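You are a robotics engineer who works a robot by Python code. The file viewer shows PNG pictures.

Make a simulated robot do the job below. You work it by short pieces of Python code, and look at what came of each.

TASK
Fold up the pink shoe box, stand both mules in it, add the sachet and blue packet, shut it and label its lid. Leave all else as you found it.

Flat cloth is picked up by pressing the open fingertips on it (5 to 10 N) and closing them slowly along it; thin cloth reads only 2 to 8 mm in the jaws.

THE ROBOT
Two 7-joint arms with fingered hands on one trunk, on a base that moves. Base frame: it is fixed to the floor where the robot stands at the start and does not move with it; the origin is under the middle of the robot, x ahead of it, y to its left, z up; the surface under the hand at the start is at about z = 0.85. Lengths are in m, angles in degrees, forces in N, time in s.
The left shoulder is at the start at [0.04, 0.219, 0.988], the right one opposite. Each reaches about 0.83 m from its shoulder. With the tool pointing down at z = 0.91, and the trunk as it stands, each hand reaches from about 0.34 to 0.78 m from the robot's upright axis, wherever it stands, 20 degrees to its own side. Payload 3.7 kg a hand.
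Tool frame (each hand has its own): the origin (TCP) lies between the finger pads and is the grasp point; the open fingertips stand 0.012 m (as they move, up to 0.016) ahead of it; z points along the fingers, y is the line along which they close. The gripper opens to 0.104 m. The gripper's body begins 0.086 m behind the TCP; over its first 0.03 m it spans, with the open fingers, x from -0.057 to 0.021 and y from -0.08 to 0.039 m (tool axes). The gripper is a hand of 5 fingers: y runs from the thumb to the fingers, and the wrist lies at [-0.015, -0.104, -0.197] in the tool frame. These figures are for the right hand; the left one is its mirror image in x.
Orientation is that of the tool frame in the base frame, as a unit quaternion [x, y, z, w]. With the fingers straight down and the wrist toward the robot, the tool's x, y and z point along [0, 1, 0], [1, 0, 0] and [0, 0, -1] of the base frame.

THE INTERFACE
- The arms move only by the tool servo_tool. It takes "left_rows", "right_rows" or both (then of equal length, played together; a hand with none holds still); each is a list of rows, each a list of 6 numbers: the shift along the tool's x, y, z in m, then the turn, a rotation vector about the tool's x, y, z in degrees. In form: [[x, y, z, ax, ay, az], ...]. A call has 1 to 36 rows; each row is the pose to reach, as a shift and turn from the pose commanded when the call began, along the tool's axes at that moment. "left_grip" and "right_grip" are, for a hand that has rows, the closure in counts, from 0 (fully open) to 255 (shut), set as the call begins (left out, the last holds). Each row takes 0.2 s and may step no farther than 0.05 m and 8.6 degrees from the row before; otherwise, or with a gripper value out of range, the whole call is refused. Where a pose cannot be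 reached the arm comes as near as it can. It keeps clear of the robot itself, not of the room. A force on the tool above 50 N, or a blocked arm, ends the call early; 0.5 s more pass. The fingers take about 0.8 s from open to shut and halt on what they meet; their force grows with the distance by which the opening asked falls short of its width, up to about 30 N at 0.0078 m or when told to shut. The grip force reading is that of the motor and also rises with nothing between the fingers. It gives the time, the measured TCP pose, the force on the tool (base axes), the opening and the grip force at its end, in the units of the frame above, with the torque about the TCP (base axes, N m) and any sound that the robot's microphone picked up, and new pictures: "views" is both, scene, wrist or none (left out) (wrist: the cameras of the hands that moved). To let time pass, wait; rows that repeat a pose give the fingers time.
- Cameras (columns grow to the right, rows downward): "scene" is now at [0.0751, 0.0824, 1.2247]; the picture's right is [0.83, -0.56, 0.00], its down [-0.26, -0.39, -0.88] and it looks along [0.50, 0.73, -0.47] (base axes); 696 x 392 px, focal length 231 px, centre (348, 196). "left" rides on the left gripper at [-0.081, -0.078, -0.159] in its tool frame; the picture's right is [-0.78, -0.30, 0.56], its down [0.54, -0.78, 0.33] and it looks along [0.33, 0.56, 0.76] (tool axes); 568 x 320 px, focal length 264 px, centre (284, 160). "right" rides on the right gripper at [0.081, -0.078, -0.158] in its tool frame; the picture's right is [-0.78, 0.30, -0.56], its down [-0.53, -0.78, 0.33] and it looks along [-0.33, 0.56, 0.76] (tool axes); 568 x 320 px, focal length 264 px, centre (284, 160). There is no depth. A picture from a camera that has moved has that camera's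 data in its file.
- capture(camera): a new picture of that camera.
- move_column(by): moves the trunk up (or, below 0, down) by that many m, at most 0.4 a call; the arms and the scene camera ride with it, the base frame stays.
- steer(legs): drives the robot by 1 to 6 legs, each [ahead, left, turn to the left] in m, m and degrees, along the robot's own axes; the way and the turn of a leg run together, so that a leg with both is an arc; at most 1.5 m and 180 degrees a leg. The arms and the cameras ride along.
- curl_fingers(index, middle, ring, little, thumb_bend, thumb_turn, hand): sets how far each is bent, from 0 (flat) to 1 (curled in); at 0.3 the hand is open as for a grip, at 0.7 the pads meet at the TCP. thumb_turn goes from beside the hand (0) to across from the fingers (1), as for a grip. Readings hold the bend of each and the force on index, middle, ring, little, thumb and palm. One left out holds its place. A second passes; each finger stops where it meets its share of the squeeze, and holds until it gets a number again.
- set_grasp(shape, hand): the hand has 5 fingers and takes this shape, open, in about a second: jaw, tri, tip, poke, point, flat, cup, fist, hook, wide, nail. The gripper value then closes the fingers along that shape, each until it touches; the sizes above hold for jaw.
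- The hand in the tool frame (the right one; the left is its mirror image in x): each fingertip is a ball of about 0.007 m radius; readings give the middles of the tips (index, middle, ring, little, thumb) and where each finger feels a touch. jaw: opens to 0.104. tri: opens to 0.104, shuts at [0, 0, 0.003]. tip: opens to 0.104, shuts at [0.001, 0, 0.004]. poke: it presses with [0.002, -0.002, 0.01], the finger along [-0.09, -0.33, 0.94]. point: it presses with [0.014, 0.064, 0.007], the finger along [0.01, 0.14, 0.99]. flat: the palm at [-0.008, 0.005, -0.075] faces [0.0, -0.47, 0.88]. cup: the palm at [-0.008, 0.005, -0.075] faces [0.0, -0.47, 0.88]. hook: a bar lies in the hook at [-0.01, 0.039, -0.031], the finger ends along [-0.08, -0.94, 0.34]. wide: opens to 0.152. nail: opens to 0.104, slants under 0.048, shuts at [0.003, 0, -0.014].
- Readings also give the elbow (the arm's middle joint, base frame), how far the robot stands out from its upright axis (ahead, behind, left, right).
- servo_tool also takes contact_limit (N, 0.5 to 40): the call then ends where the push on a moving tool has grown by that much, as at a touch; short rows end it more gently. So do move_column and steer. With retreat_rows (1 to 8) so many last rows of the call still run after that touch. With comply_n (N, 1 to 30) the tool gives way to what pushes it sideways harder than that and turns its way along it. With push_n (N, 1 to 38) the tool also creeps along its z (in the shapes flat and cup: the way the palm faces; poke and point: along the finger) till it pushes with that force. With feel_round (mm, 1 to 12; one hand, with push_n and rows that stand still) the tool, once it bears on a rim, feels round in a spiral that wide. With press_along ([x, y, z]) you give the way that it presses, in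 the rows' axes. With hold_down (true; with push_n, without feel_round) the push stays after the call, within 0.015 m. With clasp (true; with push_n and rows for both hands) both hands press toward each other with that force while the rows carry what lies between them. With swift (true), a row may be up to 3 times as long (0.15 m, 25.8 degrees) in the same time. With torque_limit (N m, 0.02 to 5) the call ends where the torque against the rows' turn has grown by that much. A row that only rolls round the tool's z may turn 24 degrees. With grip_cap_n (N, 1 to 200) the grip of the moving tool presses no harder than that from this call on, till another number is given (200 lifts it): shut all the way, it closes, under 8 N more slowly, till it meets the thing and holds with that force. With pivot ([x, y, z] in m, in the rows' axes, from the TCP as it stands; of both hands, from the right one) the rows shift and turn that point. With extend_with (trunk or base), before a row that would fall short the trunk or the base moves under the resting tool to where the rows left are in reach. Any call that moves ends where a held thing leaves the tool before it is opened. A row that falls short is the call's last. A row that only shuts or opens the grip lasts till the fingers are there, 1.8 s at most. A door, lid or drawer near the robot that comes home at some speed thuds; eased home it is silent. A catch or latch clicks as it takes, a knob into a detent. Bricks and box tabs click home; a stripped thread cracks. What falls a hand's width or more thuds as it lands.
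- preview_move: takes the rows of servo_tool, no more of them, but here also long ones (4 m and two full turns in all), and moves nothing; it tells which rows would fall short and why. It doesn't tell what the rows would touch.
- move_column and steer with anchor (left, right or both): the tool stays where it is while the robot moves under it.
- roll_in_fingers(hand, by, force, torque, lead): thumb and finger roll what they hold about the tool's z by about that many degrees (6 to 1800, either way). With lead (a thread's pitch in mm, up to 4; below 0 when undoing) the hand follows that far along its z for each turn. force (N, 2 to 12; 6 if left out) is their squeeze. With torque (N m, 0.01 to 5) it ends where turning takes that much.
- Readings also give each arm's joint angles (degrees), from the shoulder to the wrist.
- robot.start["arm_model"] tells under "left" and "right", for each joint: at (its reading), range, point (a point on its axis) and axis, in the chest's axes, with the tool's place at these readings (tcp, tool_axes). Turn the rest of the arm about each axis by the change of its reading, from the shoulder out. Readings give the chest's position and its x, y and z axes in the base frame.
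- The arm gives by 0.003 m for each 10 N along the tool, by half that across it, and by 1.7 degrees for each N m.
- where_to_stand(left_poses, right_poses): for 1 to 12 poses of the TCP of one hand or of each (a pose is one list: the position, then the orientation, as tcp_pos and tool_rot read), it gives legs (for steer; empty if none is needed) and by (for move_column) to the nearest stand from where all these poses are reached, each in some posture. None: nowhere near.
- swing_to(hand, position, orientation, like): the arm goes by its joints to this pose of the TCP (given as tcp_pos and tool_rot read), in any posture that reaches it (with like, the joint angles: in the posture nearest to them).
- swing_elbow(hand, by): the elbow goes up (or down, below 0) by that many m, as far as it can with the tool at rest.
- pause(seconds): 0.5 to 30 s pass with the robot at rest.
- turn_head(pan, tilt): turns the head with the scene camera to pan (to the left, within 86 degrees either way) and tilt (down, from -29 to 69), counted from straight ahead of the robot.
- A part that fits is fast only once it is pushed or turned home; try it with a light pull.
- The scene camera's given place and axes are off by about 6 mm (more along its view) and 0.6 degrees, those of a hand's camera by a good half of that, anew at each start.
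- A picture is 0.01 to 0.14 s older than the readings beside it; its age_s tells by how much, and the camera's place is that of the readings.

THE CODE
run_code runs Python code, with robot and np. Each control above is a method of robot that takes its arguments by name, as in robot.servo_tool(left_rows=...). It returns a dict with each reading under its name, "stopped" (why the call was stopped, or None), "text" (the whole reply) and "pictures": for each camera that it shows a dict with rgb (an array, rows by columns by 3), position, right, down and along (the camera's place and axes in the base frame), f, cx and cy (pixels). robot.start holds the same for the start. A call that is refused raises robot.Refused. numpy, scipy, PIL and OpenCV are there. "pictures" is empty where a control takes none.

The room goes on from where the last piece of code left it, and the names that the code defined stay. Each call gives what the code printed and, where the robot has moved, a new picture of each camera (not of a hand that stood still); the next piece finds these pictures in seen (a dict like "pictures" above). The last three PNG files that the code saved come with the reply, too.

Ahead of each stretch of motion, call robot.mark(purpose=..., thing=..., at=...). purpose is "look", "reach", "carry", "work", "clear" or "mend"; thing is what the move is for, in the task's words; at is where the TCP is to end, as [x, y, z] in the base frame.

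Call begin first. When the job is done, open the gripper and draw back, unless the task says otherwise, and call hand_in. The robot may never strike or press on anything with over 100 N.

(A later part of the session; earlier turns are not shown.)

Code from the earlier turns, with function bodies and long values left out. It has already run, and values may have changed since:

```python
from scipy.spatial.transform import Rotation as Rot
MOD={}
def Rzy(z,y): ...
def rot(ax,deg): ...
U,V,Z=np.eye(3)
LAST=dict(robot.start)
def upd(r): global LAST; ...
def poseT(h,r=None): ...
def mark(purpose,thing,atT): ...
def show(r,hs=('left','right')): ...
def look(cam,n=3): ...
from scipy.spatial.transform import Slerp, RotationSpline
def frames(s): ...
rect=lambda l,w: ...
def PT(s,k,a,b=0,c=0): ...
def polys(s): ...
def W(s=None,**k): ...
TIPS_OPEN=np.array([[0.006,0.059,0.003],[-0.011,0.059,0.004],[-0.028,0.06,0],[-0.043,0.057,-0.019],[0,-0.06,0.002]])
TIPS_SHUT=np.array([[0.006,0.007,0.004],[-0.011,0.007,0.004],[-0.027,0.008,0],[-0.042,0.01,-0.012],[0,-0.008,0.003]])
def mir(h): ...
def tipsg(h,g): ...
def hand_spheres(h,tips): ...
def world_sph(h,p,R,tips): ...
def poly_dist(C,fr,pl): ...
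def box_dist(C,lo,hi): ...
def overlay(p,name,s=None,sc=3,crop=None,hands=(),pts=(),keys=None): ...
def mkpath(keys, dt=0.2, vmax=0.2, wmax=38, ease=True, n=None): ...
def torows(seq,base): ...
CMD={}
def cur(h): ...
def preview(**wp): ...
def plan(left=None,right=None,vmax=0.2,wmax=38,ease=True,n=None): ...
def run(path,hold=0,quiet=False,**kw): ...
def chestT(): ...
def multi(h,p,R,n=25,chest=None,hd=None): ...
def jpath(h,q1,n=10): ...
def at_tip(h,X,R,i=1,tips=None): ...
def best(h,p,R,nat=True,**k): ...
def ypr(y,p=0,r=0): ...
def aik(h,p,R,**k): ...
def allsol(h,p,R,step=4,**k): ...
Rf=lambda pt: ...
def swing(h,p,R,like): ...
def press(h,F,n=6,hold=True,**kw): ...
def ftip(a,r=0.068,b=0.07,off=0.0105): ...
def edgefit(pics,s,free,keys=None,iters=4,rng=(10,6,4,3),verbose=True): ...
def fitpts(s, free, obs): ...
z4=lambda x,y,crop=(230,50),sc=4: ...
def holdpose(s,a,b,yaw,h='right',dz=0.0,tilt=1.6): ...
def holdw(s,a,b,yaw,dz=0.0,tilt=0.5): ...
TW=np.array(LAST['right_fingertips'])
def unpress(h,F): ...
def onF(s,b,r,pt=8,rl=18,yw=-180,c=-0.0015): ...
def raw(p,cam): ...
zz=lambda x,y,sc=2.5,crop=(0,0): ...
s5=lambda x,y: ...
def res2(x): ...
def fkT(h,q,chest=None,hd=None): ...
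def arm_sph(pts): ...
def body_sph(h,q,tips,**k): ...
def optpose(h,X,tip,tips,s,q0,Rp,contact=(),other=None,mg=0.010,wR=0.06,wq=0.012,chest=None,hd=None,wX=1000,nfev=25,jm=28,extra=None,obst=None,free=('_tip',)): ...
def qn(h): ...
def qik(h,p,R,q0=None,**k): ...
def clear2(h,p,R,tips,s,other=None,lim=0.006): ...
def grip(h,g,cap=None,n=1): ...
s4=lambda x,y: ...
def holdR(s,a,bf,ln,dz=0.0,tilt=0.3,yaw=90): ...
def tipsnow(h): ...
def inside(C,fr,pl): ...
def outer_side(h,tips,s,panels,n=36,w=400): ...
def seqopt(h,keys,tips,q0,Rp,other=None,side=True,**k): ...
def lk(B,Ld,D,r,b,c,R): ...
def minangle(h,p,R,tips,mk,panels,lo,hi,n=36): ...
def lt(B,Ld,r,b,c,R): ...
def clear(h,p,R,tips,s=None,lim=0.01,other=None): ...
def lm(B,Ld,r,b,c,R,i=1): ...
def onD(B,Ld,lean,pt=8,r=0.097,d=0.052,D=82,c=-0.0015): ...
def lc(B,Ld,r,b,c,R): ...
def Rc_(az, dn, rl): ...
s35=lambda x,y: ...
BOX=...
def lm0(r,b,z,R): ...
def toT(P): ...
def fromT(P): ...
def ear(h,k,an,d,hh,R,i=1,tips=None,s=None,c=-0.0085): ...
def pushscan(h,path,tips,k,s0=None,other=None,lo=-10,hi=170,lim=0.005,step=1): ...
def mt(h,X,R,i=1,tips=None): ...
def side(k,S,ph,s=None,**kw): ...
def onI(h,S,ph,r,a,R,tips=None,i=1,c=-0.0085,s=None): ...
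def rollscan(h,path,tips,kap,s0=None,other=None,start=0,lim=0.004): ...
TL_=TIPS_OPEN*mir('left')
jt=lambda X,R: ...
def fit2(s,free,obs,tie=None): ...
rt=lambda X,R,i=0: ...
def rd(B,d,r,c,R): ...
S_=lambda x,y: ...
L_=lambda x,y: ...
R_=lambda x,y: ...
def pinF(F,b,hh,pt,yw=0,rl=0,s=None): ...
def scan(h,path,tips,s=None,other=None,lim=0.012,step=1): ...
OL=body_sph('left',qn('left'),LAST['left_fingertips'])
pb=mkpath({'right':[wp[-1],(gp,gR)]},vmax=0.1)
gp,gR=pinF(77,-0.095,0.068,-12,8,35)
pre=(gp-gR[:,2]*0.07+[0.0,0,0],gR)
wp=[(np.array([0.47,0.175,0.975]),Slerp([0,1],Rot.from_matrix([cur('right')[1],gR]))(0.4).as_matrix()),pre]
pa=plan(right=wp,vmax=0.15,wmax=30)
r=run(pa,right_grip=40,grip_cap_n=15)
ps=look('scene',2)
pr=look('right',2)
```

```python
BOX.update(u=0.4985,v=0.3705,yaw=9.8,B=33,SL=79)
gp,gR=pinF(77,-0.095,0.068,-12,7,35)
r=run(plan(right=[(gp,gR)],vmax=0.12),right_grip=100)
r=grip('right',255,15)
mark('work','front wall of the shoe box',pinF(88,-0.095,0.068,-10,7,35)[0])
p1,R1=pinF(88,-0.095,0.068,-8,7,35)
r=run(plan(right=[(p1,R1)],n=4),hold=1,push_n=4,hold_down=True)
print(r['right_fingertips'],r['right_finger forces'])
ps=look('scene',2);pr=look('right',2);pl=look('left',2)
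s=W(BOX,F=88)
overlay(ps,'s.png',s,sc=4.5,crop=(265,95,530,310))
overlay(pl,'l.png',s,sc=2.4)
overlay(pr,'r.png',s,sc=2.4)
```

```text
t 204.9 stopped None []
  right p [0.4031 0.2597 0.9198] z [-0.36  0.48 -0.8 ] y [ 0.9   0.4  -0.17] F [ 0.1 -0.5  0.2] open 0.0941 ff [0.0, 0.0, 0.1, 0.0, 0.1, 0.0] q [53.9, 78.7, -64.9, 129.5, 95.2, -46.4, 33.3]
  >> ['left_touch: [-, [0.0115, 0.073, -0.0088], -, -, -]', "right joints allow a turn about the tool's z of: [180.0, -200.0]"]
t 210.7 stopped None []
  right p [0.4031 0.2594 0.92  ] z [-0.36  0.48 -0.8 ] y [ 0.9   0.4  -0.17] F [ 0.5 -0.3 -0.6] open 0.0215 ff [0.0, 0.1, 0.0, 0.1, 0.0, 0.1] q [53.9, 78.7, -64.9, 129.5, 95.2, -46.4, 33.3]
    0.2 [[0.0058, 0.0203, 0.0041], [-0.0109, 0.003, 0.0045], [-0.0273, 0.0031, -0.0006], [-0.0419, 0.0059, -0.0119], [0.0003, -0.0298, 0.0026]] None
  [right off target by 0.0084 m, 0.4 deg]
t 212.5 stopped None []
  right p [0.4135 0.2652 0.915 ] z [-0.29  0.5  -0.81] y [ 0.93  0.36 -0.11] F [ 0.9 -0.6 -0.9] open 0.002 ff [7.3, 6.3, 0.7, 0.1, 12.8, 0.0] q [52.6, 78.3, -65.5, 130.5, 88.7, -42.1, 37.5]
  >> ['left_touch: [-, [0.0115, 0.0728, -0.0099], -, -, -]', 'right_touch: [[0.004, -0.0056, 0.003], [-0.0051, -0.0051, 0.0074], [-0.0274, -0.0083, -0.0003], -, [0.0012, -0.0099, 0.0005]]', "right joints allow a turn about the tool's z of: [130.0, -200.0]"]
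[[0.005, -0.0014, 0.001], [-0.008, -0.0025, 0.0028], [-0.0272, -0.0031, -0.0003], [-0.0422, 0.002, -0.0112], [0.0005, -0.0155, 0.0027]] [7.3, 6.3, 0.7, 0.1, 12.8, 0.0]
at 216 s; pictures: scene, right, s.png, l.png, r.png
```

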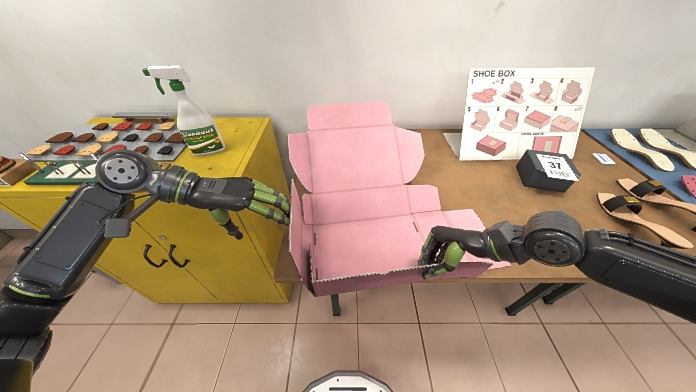

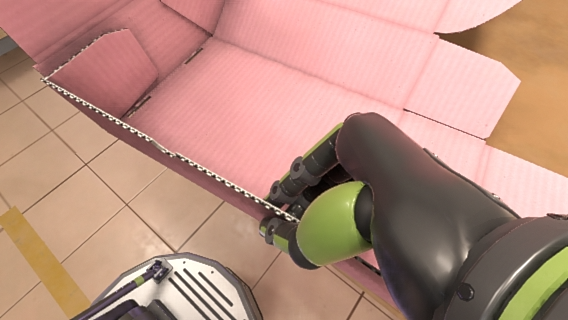

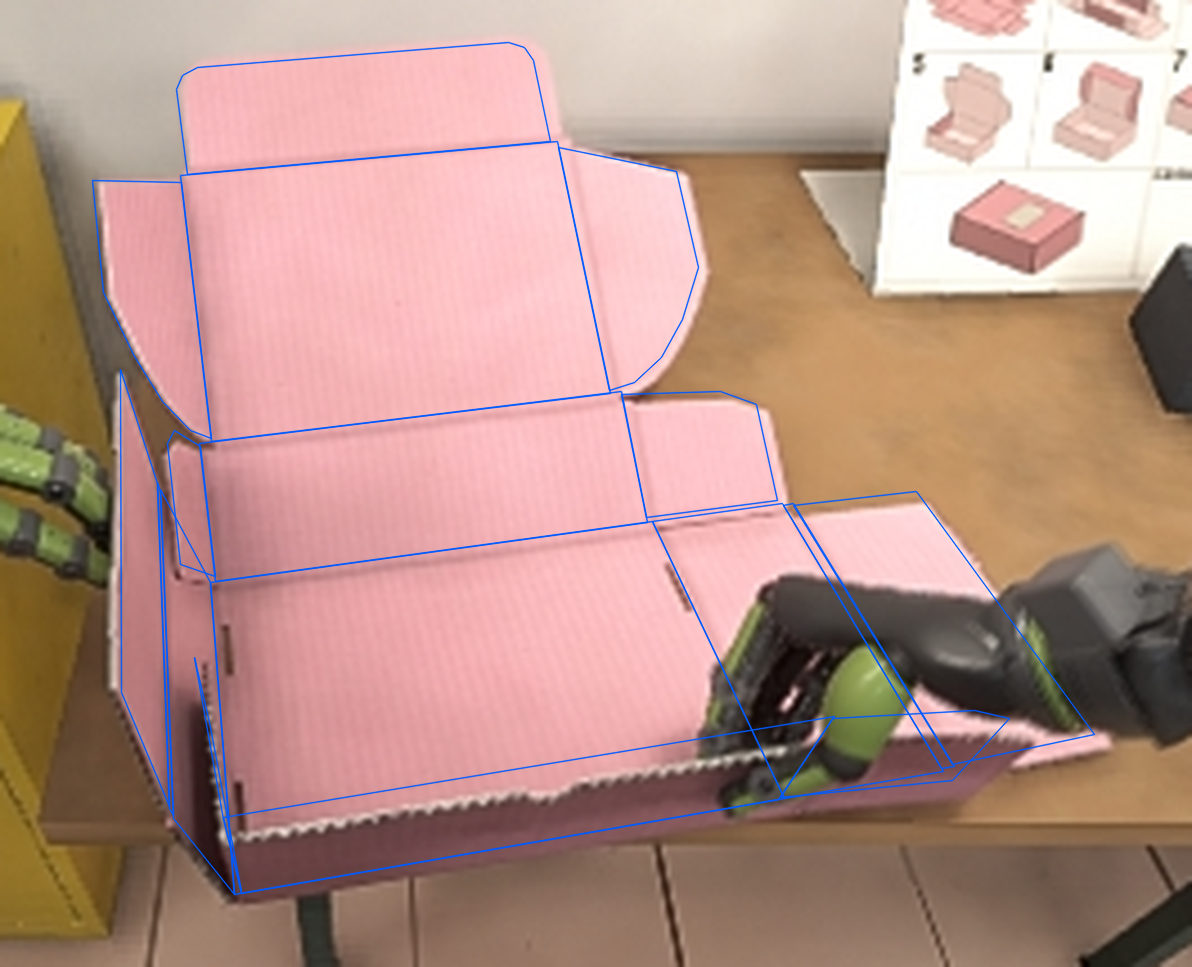

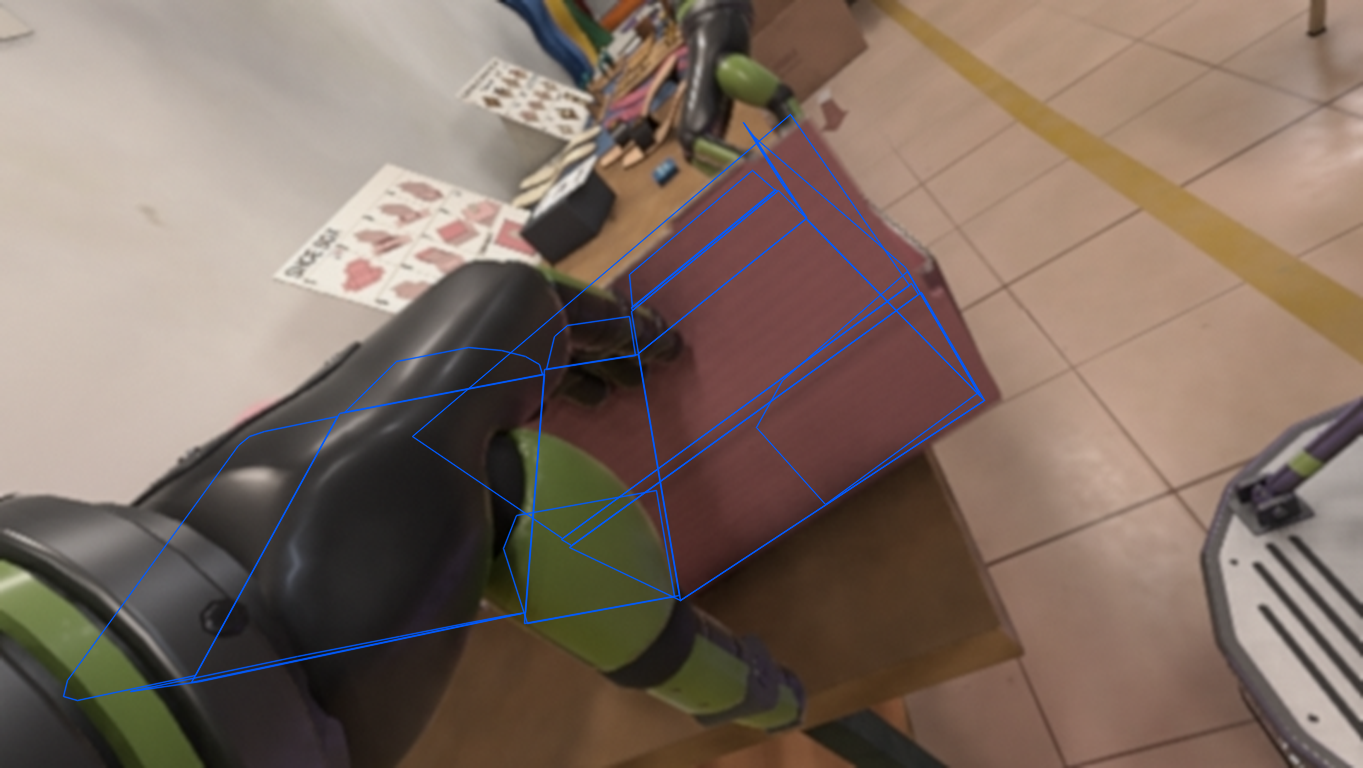

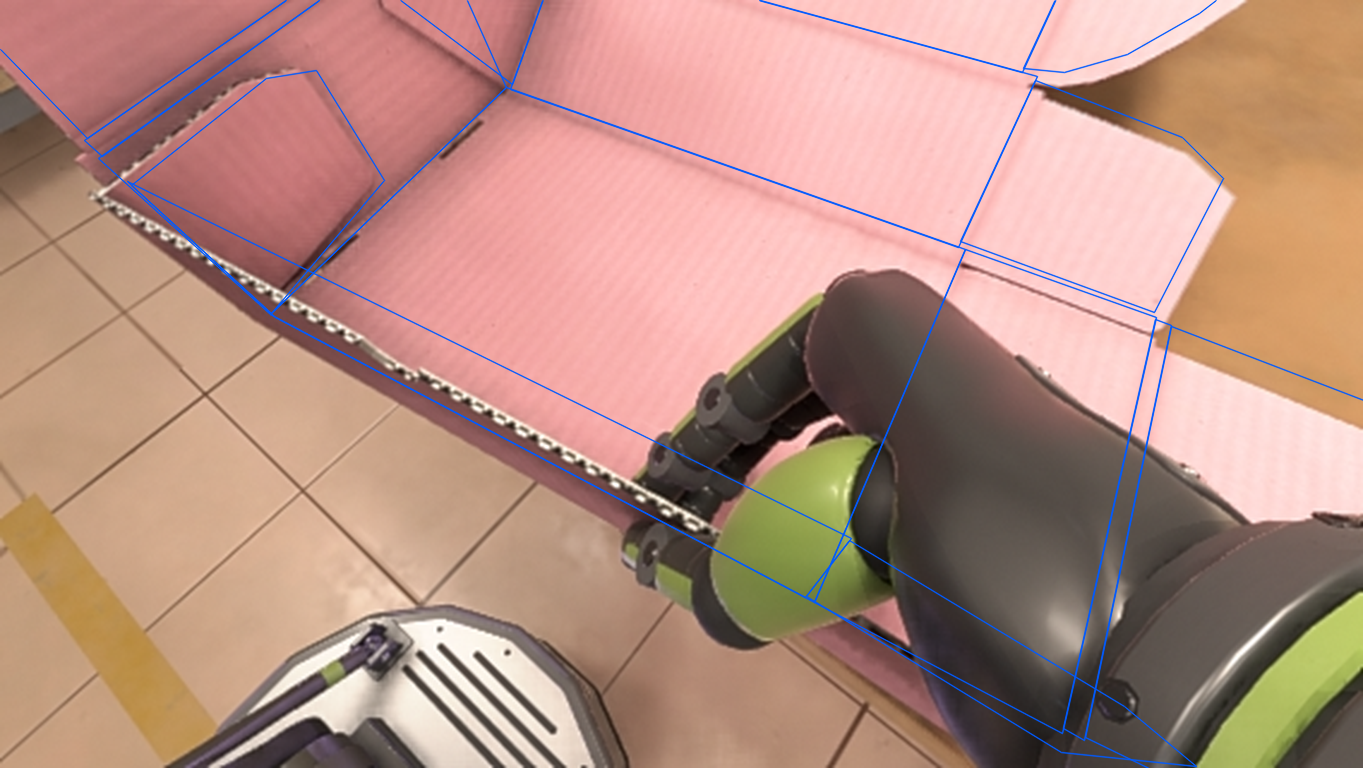

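```python
S_=lambda x,y:zz(x,y,4.5,(265,95));L_=lambda x,y:zz(x,y,2.4);R_=lambda x,y:zz(x,y,2.4)
obs=[(ps,S_(218,586),'base',(0.0965,0.141)),(ps,S_(656,529),'base',(0.0965,-0.141)),(ps,S_(1112,745),'IR',(0.0855,-0.091)),(ps,S_(223,839),'F',(0.088,0.139)),(ps,S_(233,903),'base',(-0.0975,0.1425)),
(ps,S_(119,372),'IL',(0.0855,0.091)),(ps,S_(113,688),'IL',(0.0855,-0.091)),(ps,S_(626,398),'B',(0.088,-0.135)),(ps,S_(708,270),'DR',(0.08,0.081)),(ps,S_(689,172),'DR',(0.08,0.154)),
(pl,L_(1000,397),'SL',(0,-0.0965)),(pl,L_(795,107),'IL',(0.0855,-0.091)),(pl,L_(938,288),'SL',(0.0895,-0.0965)),
(pr,R_(505,90),'base',(0.0965,0.141)),(pr,R_(962,264),'base',(0.0965,-0.141)),(pr,R_(97,195),'F',(0.088,0.139)),(pr,R_(76,158),'SL',(0.0895,-0.0965)),(pr,R_(1235,197),'BR',(0.093,0.069)),(pr,R_(1035,87),'B',(0.088,-0.135))]
s1=fit2(W(BOX,F=83),['u','v','yaw','SL','TL','F','B','Lid'],obs,tie=lambda s:{'IL':s['TL']})
BOX.update(s1)
p,R=poseT('left');X=p+R@np.array(LAST['left_fingertips'][1]);Fm=frames(BOX)['IL'];print(X,[(X-Fm[0])@Fm[i] for i in(1,2,3)])
az=-90+BOX['yaw']
wp=[onI('left',86,14,0.057,0.0,ypr(az-3,23),TL_),onI('left',91,27,0.058,-0.003,ypr(az-1,21),TL_),onI('left',91,48,0.059,-0.006,ypr(az,16),TL_),onI('left',91,71,0.058,-0.008,ypr(az,11),TL_),onI('left',90,72,0.053,-0.008,ypr(az,10),TL_)]
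pa=plan(left=wp,vmax=0.08)
OR=body_sph('right',qn('right'),LAST['right_fingertips'])
rollscan('left',pa,TL_,(0.15,0.5,0.8),other=OR)
```

```text
{'u': 0.4914, 'v': 0.3695, 'yaw': 8.5782, 'SL': 77.1069, 'TL': 6.041, 'F': 84.1949, 'B': 36.0039, 'Lid': -5.1951} res [-0.5  0.1  0.4  0.8 -1.   2.9 -1.   0.4 -0.6  0.6  1.5  0.5  1.   3.   0.3  0.4  1.4  0.8  0.8  0.9 -2.7  0.3  2.5  0.3 -0.7  1.8  0.4  1.1 -1.1
 -0.2  1.2  1.   2.6  1.4 -1.5 -0.9 -0.8 -1.3]
[0.4734 0.5445 1.0024] [np.float64(0.05592409801478958), np.float64(0.008261475435212256), np.float64(-0.01169423528978319)]
0 [0.471 0.539 1.004] [(78, 0.057), (68, 0.062), (61, 0.068)] {'idx_tip>IL': 1, 'mid_tip>IL': -1, 'ring_tip>IL': 0} [ 32.  54. -18. 113. 112. -76. -46.]
1 [0.47  0.524 1.006] [(83, 0.057), (73, 0.062), (65, 0.069)] {'idx_tip>IL': 1, 'mid_tip>IL': 0, 'ring_tip>IL': 1} [ 32.  53. -19. 116. 109. -75. -43.]
2 [0.47  0.508 1.006] [(88, 0.057), (77, 0.063), (69, 0.071)] {'idx_tip>IL': 1, 'mid_tip>IL': 0, 'ring_tip>IL': 2} [ 33.  51. -20. 117. 106. -74. -39.]
3 [0.47  0.493 1.005] [(94, 0.056), (82, 0.063), (73, 0.072)] {'idx_tip>IL': 1, 'mid_tip>IL': 0, 'ring_tip>IL': 3} [ 35.  49. -22. 119. 102. -73. -34.]
4 [0.471 0.477 1.   ] [(100, 0.054), (87, 0.062), (77, 0.074)] {'idx_tip>IL': -1, 'mid_tip>IL': -2, 'ring_tip>IL': 2} [ 38.  46. -25. 121.  97. -75. -29.]
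5 [0.471 0.462 0.989] [(106, 0.048), (94, 0.056), (83, 0.069)] {'idx_tip>IL': 1, 'mid_tip>IL': 0, 'ring_tip>IL': 3} [ 40.  43. -28. 121.  91. -78. -24.]
6 [0.471 0.452 0.974] [(114, 0.037), (101, 0.046), (90, 0.06)] {'idx_tip>IL': 1, 'mid_tip>IL': 0, 'ring_tip>IL': 4} [ 42.  39. -31. 121.  86. -81. -21.]
7 [0.47  0.458 0.972] [(112, 0.033), (101, 0.039), (90, 0.053)] {'idx_tip>IL': 1, 'mid_tip>IL': 0} [ 42.  40. -30. 121.  87. -83. -21.]
at 216 s; pictures: none, as the robot has not moved
```

```python
pR,RR=poseT('right');A_=rot(Z,BOX['yaw'])[:,0]
tR=(pR+A_*0.002+[0,0,-0.002],RR)
pa=plan(left=wp,right=[tR]*len(wp),vmax=0.075)
mark('work','left inner wall of the shoe box',wp[-1][0])
r=run(pa)
ps=look('scene',2);pr=look('right',2);pl=look('left',2)
s=side('L',90,72,FL=92,BL=115)
overlay(ps,'s.png',s,sc=4.5,crop=(265,95,530,310))
overlay(pl,'l.png',s,sc=2.4)
overlay(pr,'r.png',s,sc=2.4)
```

```text
[left off target by 0.0046 m, 0.3 deg]
  [right off target by 0.0101 m, 0.2 deg]
t 218.8 stopped None []
  left p [0.4526 0.5107 0.9672] z [ 0.03 -0.17 -0.98] y [ 0.15 -0.97  0.17] F [0.2 0.9 2.3] open 0.0946 ff [0.1, 2.6, 0.0, 0.0, 0.1, 0.0] q [46.1, 42.8, -35.8, 121.2, 88.1, -77.9, -20.0]
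  right p [0.4099 0.2717 0.9073] z [-0.29  0.51 -0.81] y [ 0.93  0.36 -0.11] F [-1.7  0.4  7.5] open 0.0 ff [8.7, 3.8, 0.0, 0.0, 13.5, 0.0] q [51.6, 77.1, -66.2, 130.6, 85.9, -41.4, 39.3]
  >> ['left_touch: [-, [0.008, 0.0672, 0.0097], -, -, -]', 'right_touch: [[0.0042, -0.007, 0.0021], [-0.0109, -0.0079, 0.0042], -, -, [0.0011, -0.0105, 0.0009]]', "left joints allow a turn about the tool's z of: [170.0, -160.0]", "right joints allow a turn about the tool's z of: [130.0, -200.0]"]
at 222 s; pictures: scene, left, s.png, l.png, r.png
```

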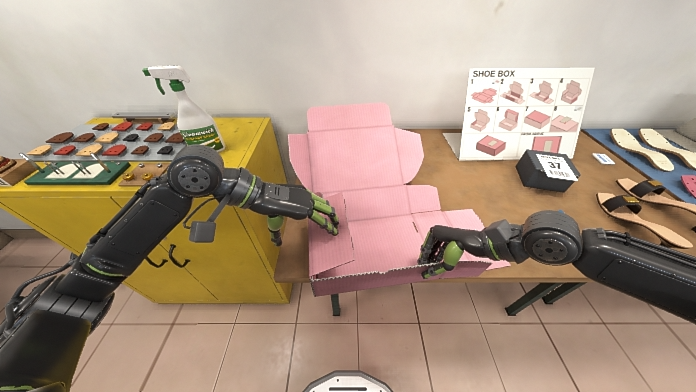

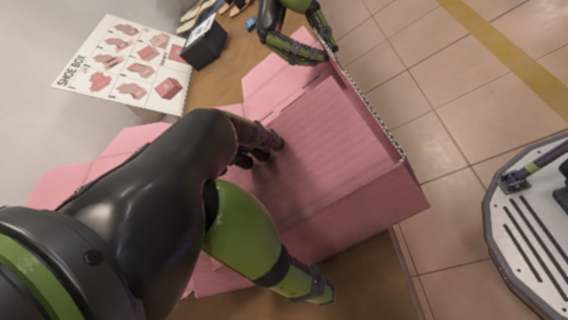

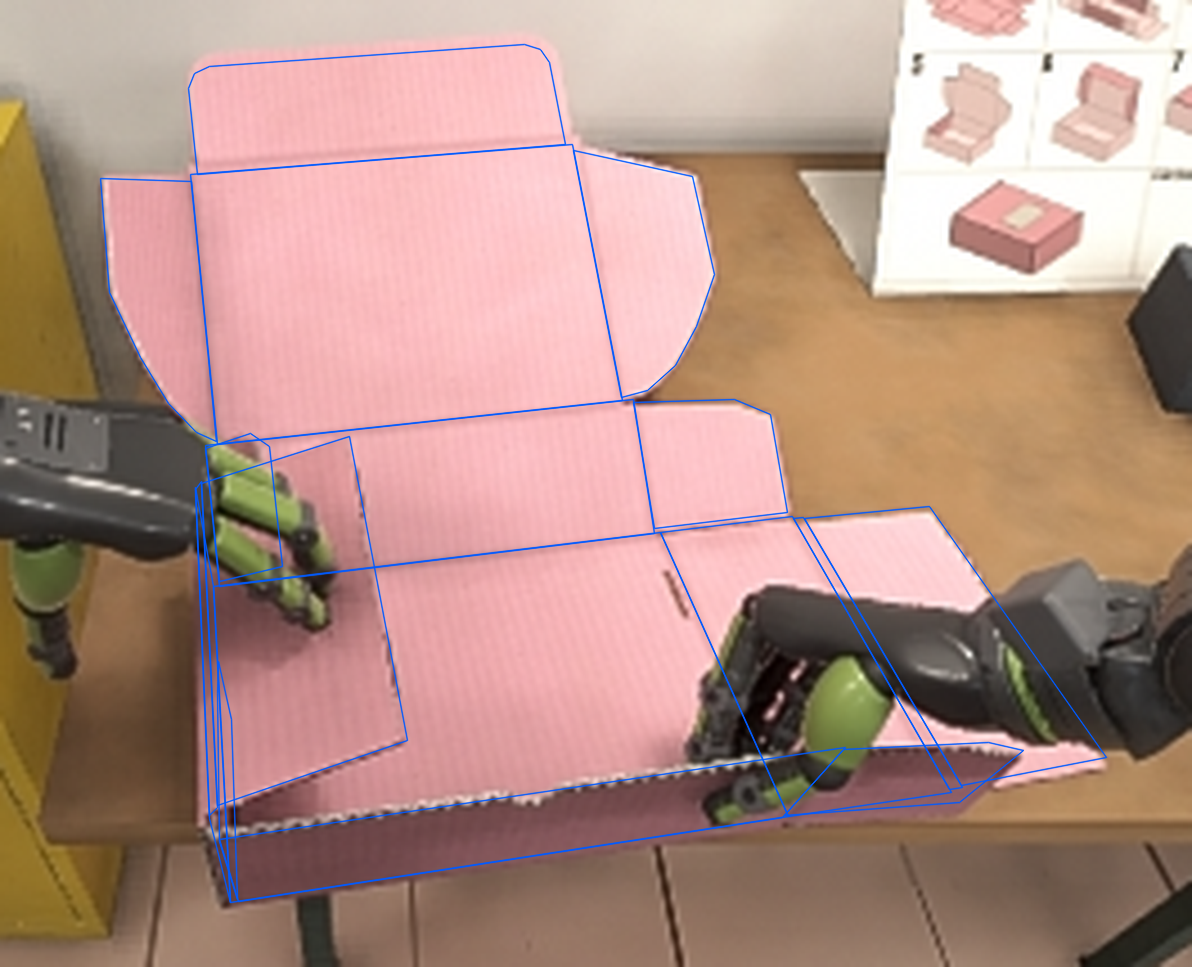

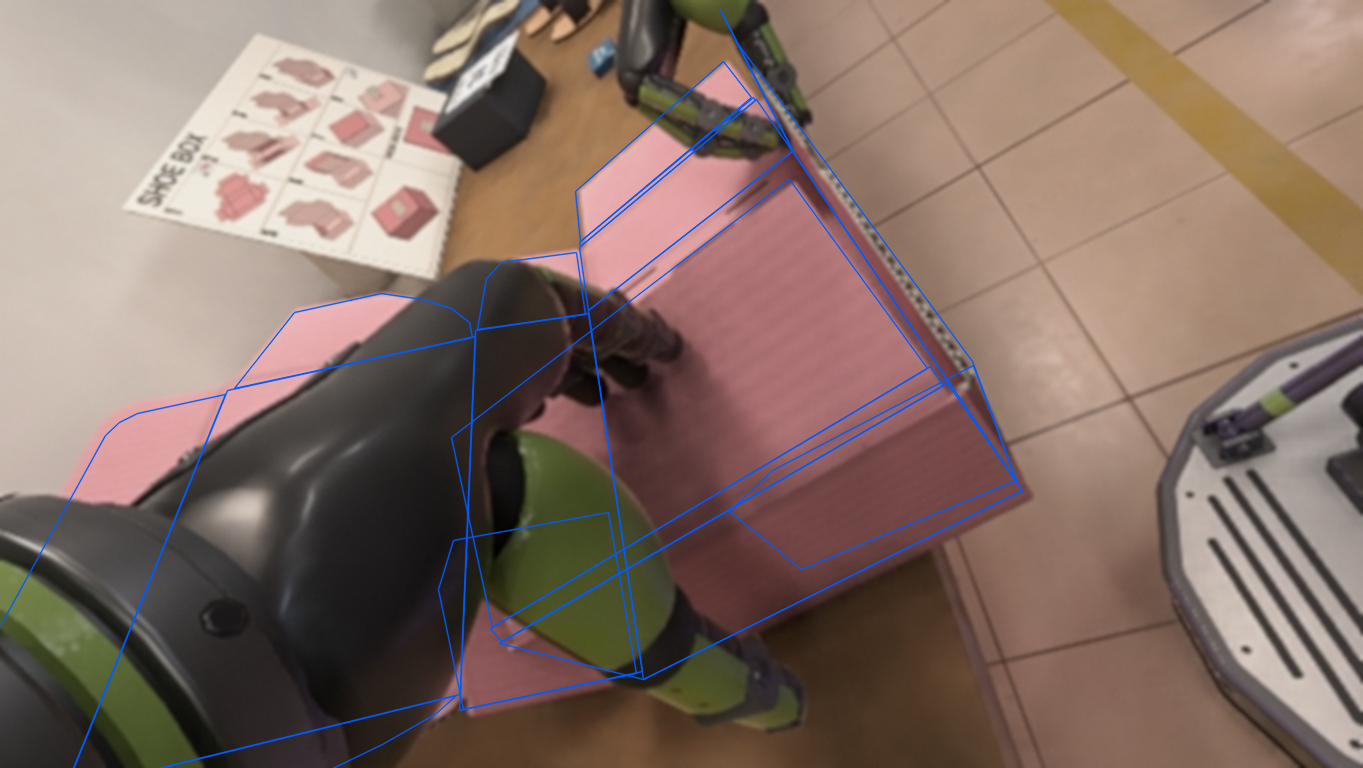

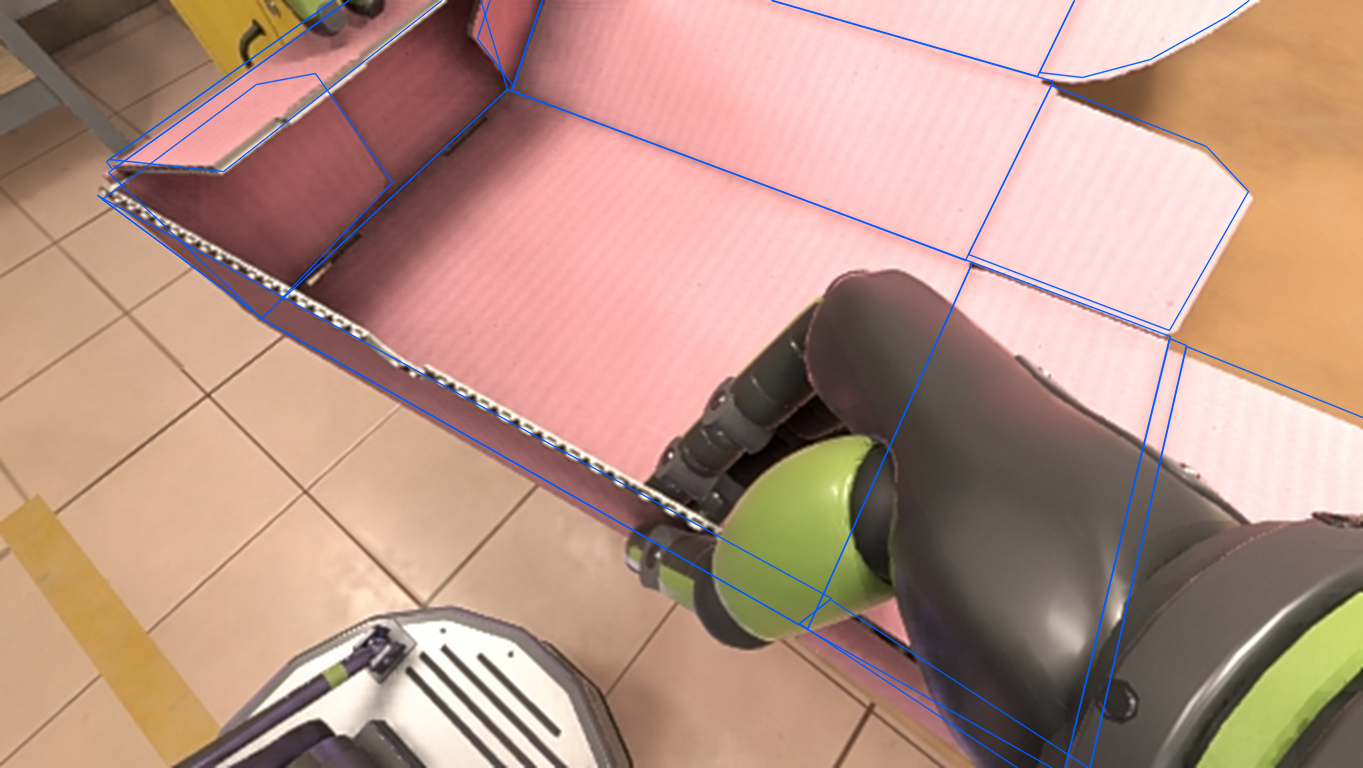

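```python
BOX.update(side('L',89.5,72,FL=91,BL=113,F=84,B=36,Lid=-3.5,u=0.4905,v=0.370))
def tipsW(g):
    G=[0,40,100,255];T_=np.array([TW,[[0.0062,0.0699,-0.0042],[-0.0113,0.071,-0.0031],[-0.0273,0.0715,-0.0071],[-0.0429,0.0682,-0.0281],[0.0001,-0.0724,-0.0048]],
      [[0.006,0.054,0.0035],[-0.011,0.054,0.0045],[-0.028,0.055,0.0005],[-0.043,0.052,-0.018],[0,-0.055,0.0025]],TIPS_SHUT])
    return np.array([[np.interp(g,G,T_[:,i,j]) for j in range(3)] for i in range(5)])
def strad(B,Ld,d,r,c,t,g=140,s=None,tw=0):
    s=W(s or BOX,B=B,Lid=Ld,DR=0);o,e,tt,n=frames(s)['Lid']
    R=Rzy(np.cos(np.radians(t))*tt+np.sin(np.radians(t))*e,-n);R=R@rot(np.array([1.,0,0]),tw)
    return at_tip('right',PT(s,'DR',d,r,c),R,1,tipsW(g))
TG=tipsW(140)
CMD.pop('right',None)
pR,RR=cur('right')
wR=[(pR-RR[:,2]*0.06+[0,0,0.01],RR)]
pre=strad(36,-3.5,0.105,0.075,-0.04,22)
mid=(np.array([0.56,0.14,1.0]),Slerp([0,1],Rot.from_matrix([RR,pre[1]]))(0.55).as_matrix())
wR+=[mid,pre,strad(36,-3.5,0.03,0.09,-0.03,20),strad(48,-3,0.028,0.088,-0.0085,15),strad(66,-1,0.028,0.088,-0.0085,5),strad(84,2,0.028,0.088,-0.0085,-6)]
pa=plan(right=wR,vmax=[0.15,0.22,0.2,0.14,0.1,0.12,0.12])
OL=body_sph('left',qn('left'),LAST['left_fingertips'])
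q=qn('right');m=MOD['right']['rng']
for i,(p,R) in enumerate(pa['right']):
    a=minangle('right',p,R,TG,lambda a:W(BOX,B=a),['DR','Lid'],36,100) if i>=len(pa['right'])-9 else 36
    q2=qik('right',p,R,q);q=q if q2 is None else q2
    print(i,p.round(3),a,clear2('right',p,R,TG,W(BOX,B=a),OL,0.014),None if q2 is None else (q2.round(0),int(np.minimum(q2-m[:,0],m[:,1]-q2).min())))
print(clear('left',*poseT('left'),LAST['left_fingertips'],W(BOX,B=85,Lid=2),0.025))
pv=preview(right=pa['right'])
```

```text
0 [0.413 0.265 0.925] 36 {} (array([ 61.,  79., -72., 131.,  90., -42.,  39.]), 12)
1 [0.421 0.251 0.953] 36 {} (array([ 72.,  81., -79., 130.,  98., -45.,  35.]), 14)
2 [0.43  0.238 0.968] 36 {} (array([ 82.,  82., -86., 127., 105., -46.,  31.]), 17)
3 [0.443 0.221 0.977] 36 {} (array([ 91.,  83., -95., 121., 115., -46.,  28.]), 22)
4 [0.458 0.202 0.984] 36 {} (array([ 100.,   83., -105.,  115.,  124.,  -47.,   24.]), 28)
5 [0.476 0.183 0.99 ] 36 {} (array([ 105.,   82., -112.,  109.,  132.,  -49.,   22.]), 31)
6 [0.496 0.166 0.994] 36 {} (array([ 106.,   80., -114.,  101.,  140.,  -51.,   21.]), 24)
7 [0.518 0.151 0.998] 36 {} (array([ 103.,   77., -114.,   94.,  146.,  -53.,   21.]), 17)
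8 [0.542 0.142 1.   ] 36 {} (array([  99.,   74., -111.,   88.,  151.,  -55.,   23.]), 12)
9 [0.567 0.14  1.   ] 36 {} (array([  95.,   71., -108.,   82.,  155.,  -56.,   26.]), 8)
10 [0.603 0.141 0.994] 36 {} (array([  90.,   65., -105.,   73.,  160.,  -57.,   29.]), 4)
11 [0.649 0.144 0.983] 36 {} (array([ 80.,  57., -92.,  60., 157., -61.,  35.]), 6)
12 [0.696 0.148 0.971] 36 {} (array([ 66.,  45., -62.,  42., 137., -70.,  45.]), 27)
13 [0.735 0.153 0.959] 36 {} (array([ 72.,  29., -58.,  12., 133., -80.,  41.]), 9)
14 [0.758 0.16  0.952] 36 {} None
15 [0.761 0.173 0.952] 36 {} None
16 [0.76  0.208 0.957] 36 {} (array([ 67.,  29., -56.,  26., 133., -67.,  57.]), 24)
17 [0.758 0.237 0.965] 36 {} (array([ 67.,  31., -59.,  36., 133., -61.,  62.]), 30)
18 [0.753 0.239 0.976] 36 {'idx>DR': 14, 'idx_tip>DR': 13, 'mid>DR': 12, 'mid_tip>DR': 13} (array([ 66.,  33., -59.,  40., 133., -60.,  61.]), 30)
19 [0.738 0.237 0.991] 38.0 {'idx>DR': 1, 'idx_tip>DR': -2, 'mid>DR': 0, 'mid_tip>DR': -1, 'ring>DR': 5, 'ring_tip>DR': 2, 'lit>DR': 5, 'lit_tip>DR': 2} (array([ 64.,  37., -57.,  48., 133., -58.,  60.]), 30)
20 [0.72  0.236 1.006] 46.0 {'idx>DR': 2, 'idx_tip>DR': 1, 'mid>DR': 1, 'mid_tip>DR': 1, 'ring>DR': 5, 'ring_tip>DR': 3, 'lit>DR': 4, 'lit_tip>DR': 2} (array([ 62.,  41., -55.,  56., 133., -56.,  59.]), 31)
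21 [0.703 0.234 1.017] 52.0 {'idx>DR': 1, 'idx_tip>DR': 0, 'mid>DR': -1, 'mid_tip>DR': 0, 'ring>DR': 4, 'ring_tip>DR': 2, 'lit>DR': 3, 'lit_tip>DR': 0} (array([ 60.,  44., -53.,  61., 134., -55.,  54.]), 30)
22 [0.684 0.232 1.028] 59.0 {'idx>DR': 2, 'idx_tip>DR': 1, 'mid>DR': 0, 'mid_tip>DR': 1, 'ring>DR': 4, 'ring_tip>DR': 3, 'lit>DR': 4, 'lit_tip>DR': 1} (array([ 57.,  47., -51.,  67., 135., -53.,  48.]), 29)
23 [0.664 0.229 1.035] 65.0 {'idx>DR': 0, 'idx_tip>DR': 0, 'mid>DR': -1, 'mid_tip>DR': 0, 'ring>DR': 3, 'ring_tip>DR': 1, 'lit>DR': 3, 'lit_tip>DR': 0} (array([ 55.,  49., -48.,  71., 136., -52.,  41.]), 27)
24 [0.644 0.227 1.038] 71.0 {'idx>DR': -1, 'idx_tip>DR': 0, 'mid>DR': -1, 'mid_tip>DR': 0, 'ring>DR': 4, 'ring_tip>DR': 2, 'lit>DR': 4, 'lit_tip>DR': 1} (array([ 51.,  52., -45.,  77., 137., -51.,  34.]), 27)
25 [0.623 0.224 1.04 ] 77.0 {'idx>DR': -2, 'idx_tip>DR': -1, 'mid>DR': -2, 'mid_tip>DR': 0, 'ring>DR': 3, 'ring_tip>DR': 1, 'lit>DR': 4, 'lit_tip>DR': 1} (array([ 47.,  55., -42.,  82., 137., -49.,  27.]), 26)
26 [0.603 0.222 1.041] 84.0 {'idx>DR': -1, 'idx_tip>DR': 1, 'mid>DR': 0, 'mid_tip>DR': 1, 'ring>DR': 4, 'ring_tip>DR': 3, 'lit>DR': 5, 'lit_tip>DR': 2} (array([ 38.,  54., -30.,  87., 131., -51.,  24.]), 32)
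27 [0.593 0.221 1.042] 87.0 {'idx>DR': 0, 'idx_tip>DR': 1, 'mid>DR': 0, 'mid_tip>DR': 2, 'ring>DR': 4, 'ring_tip>DR': 4, 'lit>DR': 6, 'lit_tip>DR': 3} (array([ 36.,  55., -28.,  89., 132., -50.,  21.]), 32)
{'palm>DL': 9, 'idx>IL': 22, 'idx_tip>IL': 1, 'mid>IL': 20, 'mid_tip>IL': 0, 'ring>IL': 25, 'ring_tip>IL': 3, 'lit_tip>IL': 22}
right hand would fall short: row 14, 15, 16 (row 14: the arm is stretched; short by 0.006 m and 1.0 degrees; another posture of the arm reaches the last pose; with extend_with the robot looks for a place from which the rows are in reach)
right fingertips at the last pose, as now bent (base frame): [[0.444, 0.452, 1.042], [0.443, 0.451, 1.028], [0.445, 0.445, 1.011], [0.455, 0.437, 0.997], [0.432, 0.444, 1.039]]
at 224 s; pictures: scene
```

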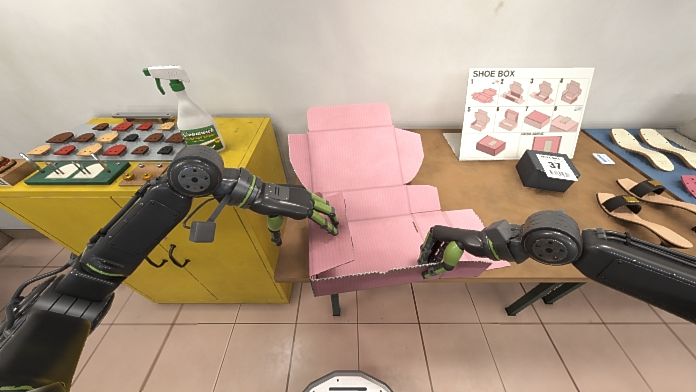

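```python
def spin(pr_,deg,i=1,g=140):
    p,R=pr_;X=p+R@tipsW(g)[i];return at_tip('right',X,R@rot(np.array([0,0,1.]),deg),i,tipsW(g))
wR=[(pR-RR[:,2]*0.055+[0,0,0.012],RR)]
pre=spin(strad(36,-3.5,0.10,0.058,-0.03,36),-15)
mid=(np.array([0.57,0.16,0.985]),Slerp([0,1],Rot.from_matrix([RR,pre[1]]))(0.55).as_matrix())
wR+=[mid,pre,spin(strad(36,-3.5,0.03,0.088,-0.024,30),-10),spin(strad(48,-3,0.028,0.088,-0.009,20),-3),strad(66,-1,0.028,0.088,-0.009,8),strad(83,2,0.028,0.088,-0.009,-4)]
print(pre[1].round(2), spin(strad(36,-3.5,0.10,0.058,-0.03,36),15)[1].round(2))
pa=plan(right=wR,vmax=[0.15,0.22,0.2,0.14,0.1,0.12,0.12])
q=qn('right')
for i,(p,R) in enumerate(pa['right']):
    a=minangle('right',p,R,TG,lambda a:W(BOX,B=a),['DR','Lid'],36,100) if i>=len(pa['right'])-9 else 36
    q2=qik('right',p,R,q);q=q if q2 is None else q2
    print(i,p.round(3),a,clear2('right',p,R,TG,W(BOX,B=a),OL,0.014),None if q2 is None else (q2.round(0),int(np.minimum(q2-m[:,0],m[:,1]-q2).min())))
pv=preview(right=pa['right'])
```

```text
[[ 0.6   0.71  0.37]
 [-0.48 -0.05  0.87]
 [ 0.64 -0.7   0.32]] [[ 0.87  0.32  0.37]
 [-0.44  0.2   0.87]
 [ 0.2  -0.93  0.32]]
0 [0.413 0.265 0.925] 36 {} (array([ 61.,  79., -72., 131.,  90., -42.,  39.]), 12)
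1 [0.42  0.252 0.954] 36 {} (array([ 72.,  81., -79., 130.,  98., -45.,  35.]), 14)
2 [0.43  0.24  0.966] 36 {} (array([ 80.,  82., -85., 127., 105., -45.,  31.]), 17)
3 [0.443 0.226 0.971] 36 {} (array([ 85.,  84., -91., 122., 114., -43.,  27.]), 21)
4 [0.46  0.211 0.975] 36 {} (array([ 90.,  84., -99., 117., 124., -41.,  22.]), 26)
5 [0.479 0.196 0.979] 36 {} (array([  93.,   83., -104.,  111.,  133.,  -41.,   18.]), 30)
6 [0.5   0.182 0.982] 36 {} (array([  93.,   82., -105.,  105.,  142.,  -41.,   14.]), 21)
7 [0.523 0.171 0.983] 36 {} (array([  91.,   80., -105.,  100.,  150.,  -41.,   12.]), 13)
8 [0.546 0.163 0.985] 36 {} (array([  87.,   77., -103.,   95.,  157.,  -41.,   12.]), 6)
9 [0.569 0.16  0.985] 36 {} (array([  83.,   75., -101.,   90.,  163.,  -41.,   13.]), 0)
10 [0.595 0.16  0.982] 36 {} (array([ 67.,  72., -82.,  86., 160., -41.,  20.]), 4)
11 [0.626 0.161 0.975] 36 {} (array([ 57.,  66., -70.,  80., 156., -41.,  27.]), 7)
12 [0.658 0.162 0.966] 36 {} (array([ 52.,  60., -62.,  73., 153., -41.,  33.]), 11)
13 [0.689 0.163 0.956] 36 {'lit_tip>BR': 11} (array([ 45.,  51., -47.,  67., 141., -43.,  42.]), 22)
14 [0.714 0.166 0.949] 36 {} (array([ 44.,  46., -42.,  62., 137., -42.,  48.]), 27)
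15 [0.729 0.168 0.945] 36 {'lit>table': 10, 'palm>table': 11} (array([ 44.,  44., -43.,  61., 138., -38.,  52.]), 25)
16 [0.737 0.187 0.949] 36 {'lit>table': 14} (array([ 46.,  42., -44.,  60., 134., -39.,  57.]), 29)
17 [0.743 0.223 0.958] 36 {'lit>BR': 5, 'palm>BR': 4} (array([ 51.,  41., -51.,  61., 135., -37.,  61.]), 29)
18 [0.745 0.239 0.97 ] 36 {'lit>BR': 9, 'palm>BR': 8, 'idx>DR': 12, 'idx_tip>DR': 12} (array([ 53.,  40., -51.,  61., 131., -39.,  64.]), 32)
19 [0.737 0.238 0.985] 37.0 {'idx>DR': 1, 'idx_tip>DR': -2, 'mid>DR': 2, 'mid_tip>DR': 1, 'ring>DR': 7, 'ring_tip>DR': 5, 'lit>DR': 10, 'lit_tip>DR': 7} (array([ 55.,  41., -52.,  61., 133., -43.,  60.]), 30)
20 [0.721 0.236 1.001] 44.0 {'idx>DR': 0, 'idx_tip>DR': -2, 'mid>DR': 0, 'mid_tip>DR': 0, 'ring>DR': 5, 'ring_tip>DR': 3, 'lit>DR': 6, 'lit_tip>DR': 3} (array([ 55.,  43., -51.,  63., 134., -46.,  58.]), 29)
21 [0.704 0.234 1.014] 51.0 {'idx>DR': 1, 'idx_tip>DR': 0, 'mid>DR': 0, 'mid_tip>DR': 1, 'ring>DR': 5, 'ring_tip>DR': 3, 'lit>DR': 5, 'lit_tip>DR': 2} (array([ 55.,  45., -51.,  65., 136., -48.,  54.]), 28)
22 [0.685 0.231 1.026] 58.0 {'idx>DR': 1, 'idx_tip>DR': 0, 'mid>DR': -1, 'mid_tip>DR': 1, 'ring>DR': 4, 'ring_tip>DR': 2, 'lit>DR': 4, 'lit_tip>DR': 1} (array([ 51.,  45., -42.,  69., 130., -52.,  50.]), 33)
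23 [0.664 0.229 1.034] 65.0 {'idx>DR': 1, 'idx_tip>DR': 0, 'mid>DR': 0, 'mid_tip>DR': 1, 'ring>DR': 4, 'ring_tip>DR': 2, 'lit>DR': 4, 'lit_tip>DR': 1} (array([ 49.,  47., -40.,  73., 132., -53.,  44.]), 32)
24 [0.645 0.226 1.038] 71.0 {'idx>DR': 1, 'idx_tip>DR': 1, 'mid>DR': 0, 'mid_tip>DR': 1, 'ring>DR': 4, 'ring_tip>DR': 3, 'lit>DR': 4, 'lit_tip>DR': 2} (array([ 46.,  49., -37.,  77., 132., -52.,  37.]), 31)
25 [0.625 0.224 1.04 ] 77.0 {'idx>DR': 0, 'idx_tip>DR': 1, 'mid>DR': 0, 'mid_tip>DR': 1, 'ring>DR': 5, 'ring_tip>DR': 3, 'lit>DR': 5, 'lit_tip>DR': 2} (array([ 42.,  51., -34.,  81., 133., -51.,  31.]), 31)
26 [0.606 0.222 1.041] 83.0 {'idx>DR': -1, 'idx_tip>DR': 1, 'mid>DR': 0, 'mid_tip>DR': 1, 'ring>DR': 4, 'ring_tip>DR': 3, 'lit>DR': 5, 'lit_tip>DR': 2} (array([ 38.,  53., -31.,  86., 133., -50.,  24.]), 30)
27 [0.597 0.221 1.042] 86.0 {'idx>DR': 0, 'idx_tip>DR': 2, 'mid>DR': 1, 'mid_tip>DR': 2, 'ring>DR': 4, 'ring_tip>DR': 4, 'lit>DR': 6, 'lit_tip>DR': 3} (array([ 37.,  54., -29.,  87., 133., -50.,  21.]), 30)
every row is in reach
right fingertips at the last pose, as now bent (base frame): [[0.448, 0.454, 1.042], [0.446, 0.453, 1.028], [0.447, 0.448, 1.012], [0.457, 0.44, 0.997], [0.436, 0.446, 1.039]]
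at 227 s; pictures: scene
```

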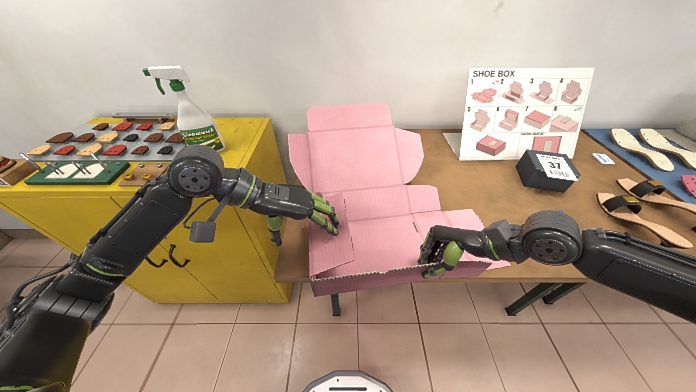

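```python
r=upd(robot.preview_move(right_rows=[[0]*6])) if False else None
pre=spin(strad(36,-3.5,0.105,0.068,-0.028,29),-15)
mid=(np.array([0.57,0.16,0.99]),Slerp([0,1],Rot.from_matrix([RR,pre[1]]))(0.5).as_matrix())
CMD.pop('right',None);CMD.pop('left',None)
pR,RR=cur('right')
wR=[(pR-RR[:,2]*0.055+[0,0,0.012],RR),mid,pre]
pa=plan(right=wR,vmax=[0.12,0.22,0.2])
pa['right']=[cur('right')]*2+pa['right']
scan('right',{'right':pa['right'][-4:]},TG,other=OL,lim=0.02)
mark('reach','lid of the shoe box',strad(36,-3.5,0.03,0.088,-0.024,25)[0])
r=run(pa,right_grip=140);show(r,['left']);print(r['right_fingertips'])
ps=look('scene',1);pr=look('right',1);pl=look('left',1)
overlay(ps,'s.png',BOX,sc=4.5,crop=(265,95,530,310))
overlay(pl,'l.png',BOX,sc=2.4)
overlay(pr,'r.png',BOX,sc=2.4)
```

```text
0 [0.673 0.161 0.974] {} (array([ 45.,  51., -40.,  67., 130., -53.,  45.]), 33)
1 [0.699 0.162 0.966] {} (array([ 48.,  48., -44.,  61., 134., -50.,  47.]), 30)
2 [0.726 0.164 0.957] {} (array([ 48.,  42., -39.,  55., 131., -50.,  51.]), 33)
3 [0.739 0.165 0.952] {'lit>table': 19} (array([ 49.,  40., -41.,  51., 133., -49.,  51.]), 31)
  [right off target by 0.0052 m, 0.2 deg]
t 233.5 stopped None []
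  right p [0.7423 0.1626 0.9491] z [0.27 0.93 0.26] y [ 0.72 -0.01 -0.69] F [-0.5  0.3  0.7] open 0.0676 ff [0.0, 0.0, 0.1, 0.0, 0.0, 0.0] q [51.9, 41.2, -47.3, 49.0, 140.0, -48.9, 47.2]
  >> ['left_touch: [-, [0.0079, 0.0622, 0.0117], -, -, -]', "right joints allow a turn about the tool's z of: [30.0, -60.0]"]
t 233.5 stopped None []
  left p [0.4524 0.5142 0.966 ] z [ 0.03 -0.17 -0.99] y [ 0.15 -0.97  0.17] F [-0.5  1.3  2. ] open 0.0946 ff [0.0, 1.8, 0.0, 0.0, 0.0, 0.1] q [45.9, 43.0, -35.7, 121.4, 88.1, -77.9, -20.1]
[[0.006, 0.0415, 0.0038], [-0.0111, 0.0419, 0.0036], [-0.0275, 0.0423, 0.0], [-0.0429, 0.044, -0.013], [0.0, -0.0422, 0.003]]
at 235 s; pictures: scene, right, s.png, l.png, r.png
```

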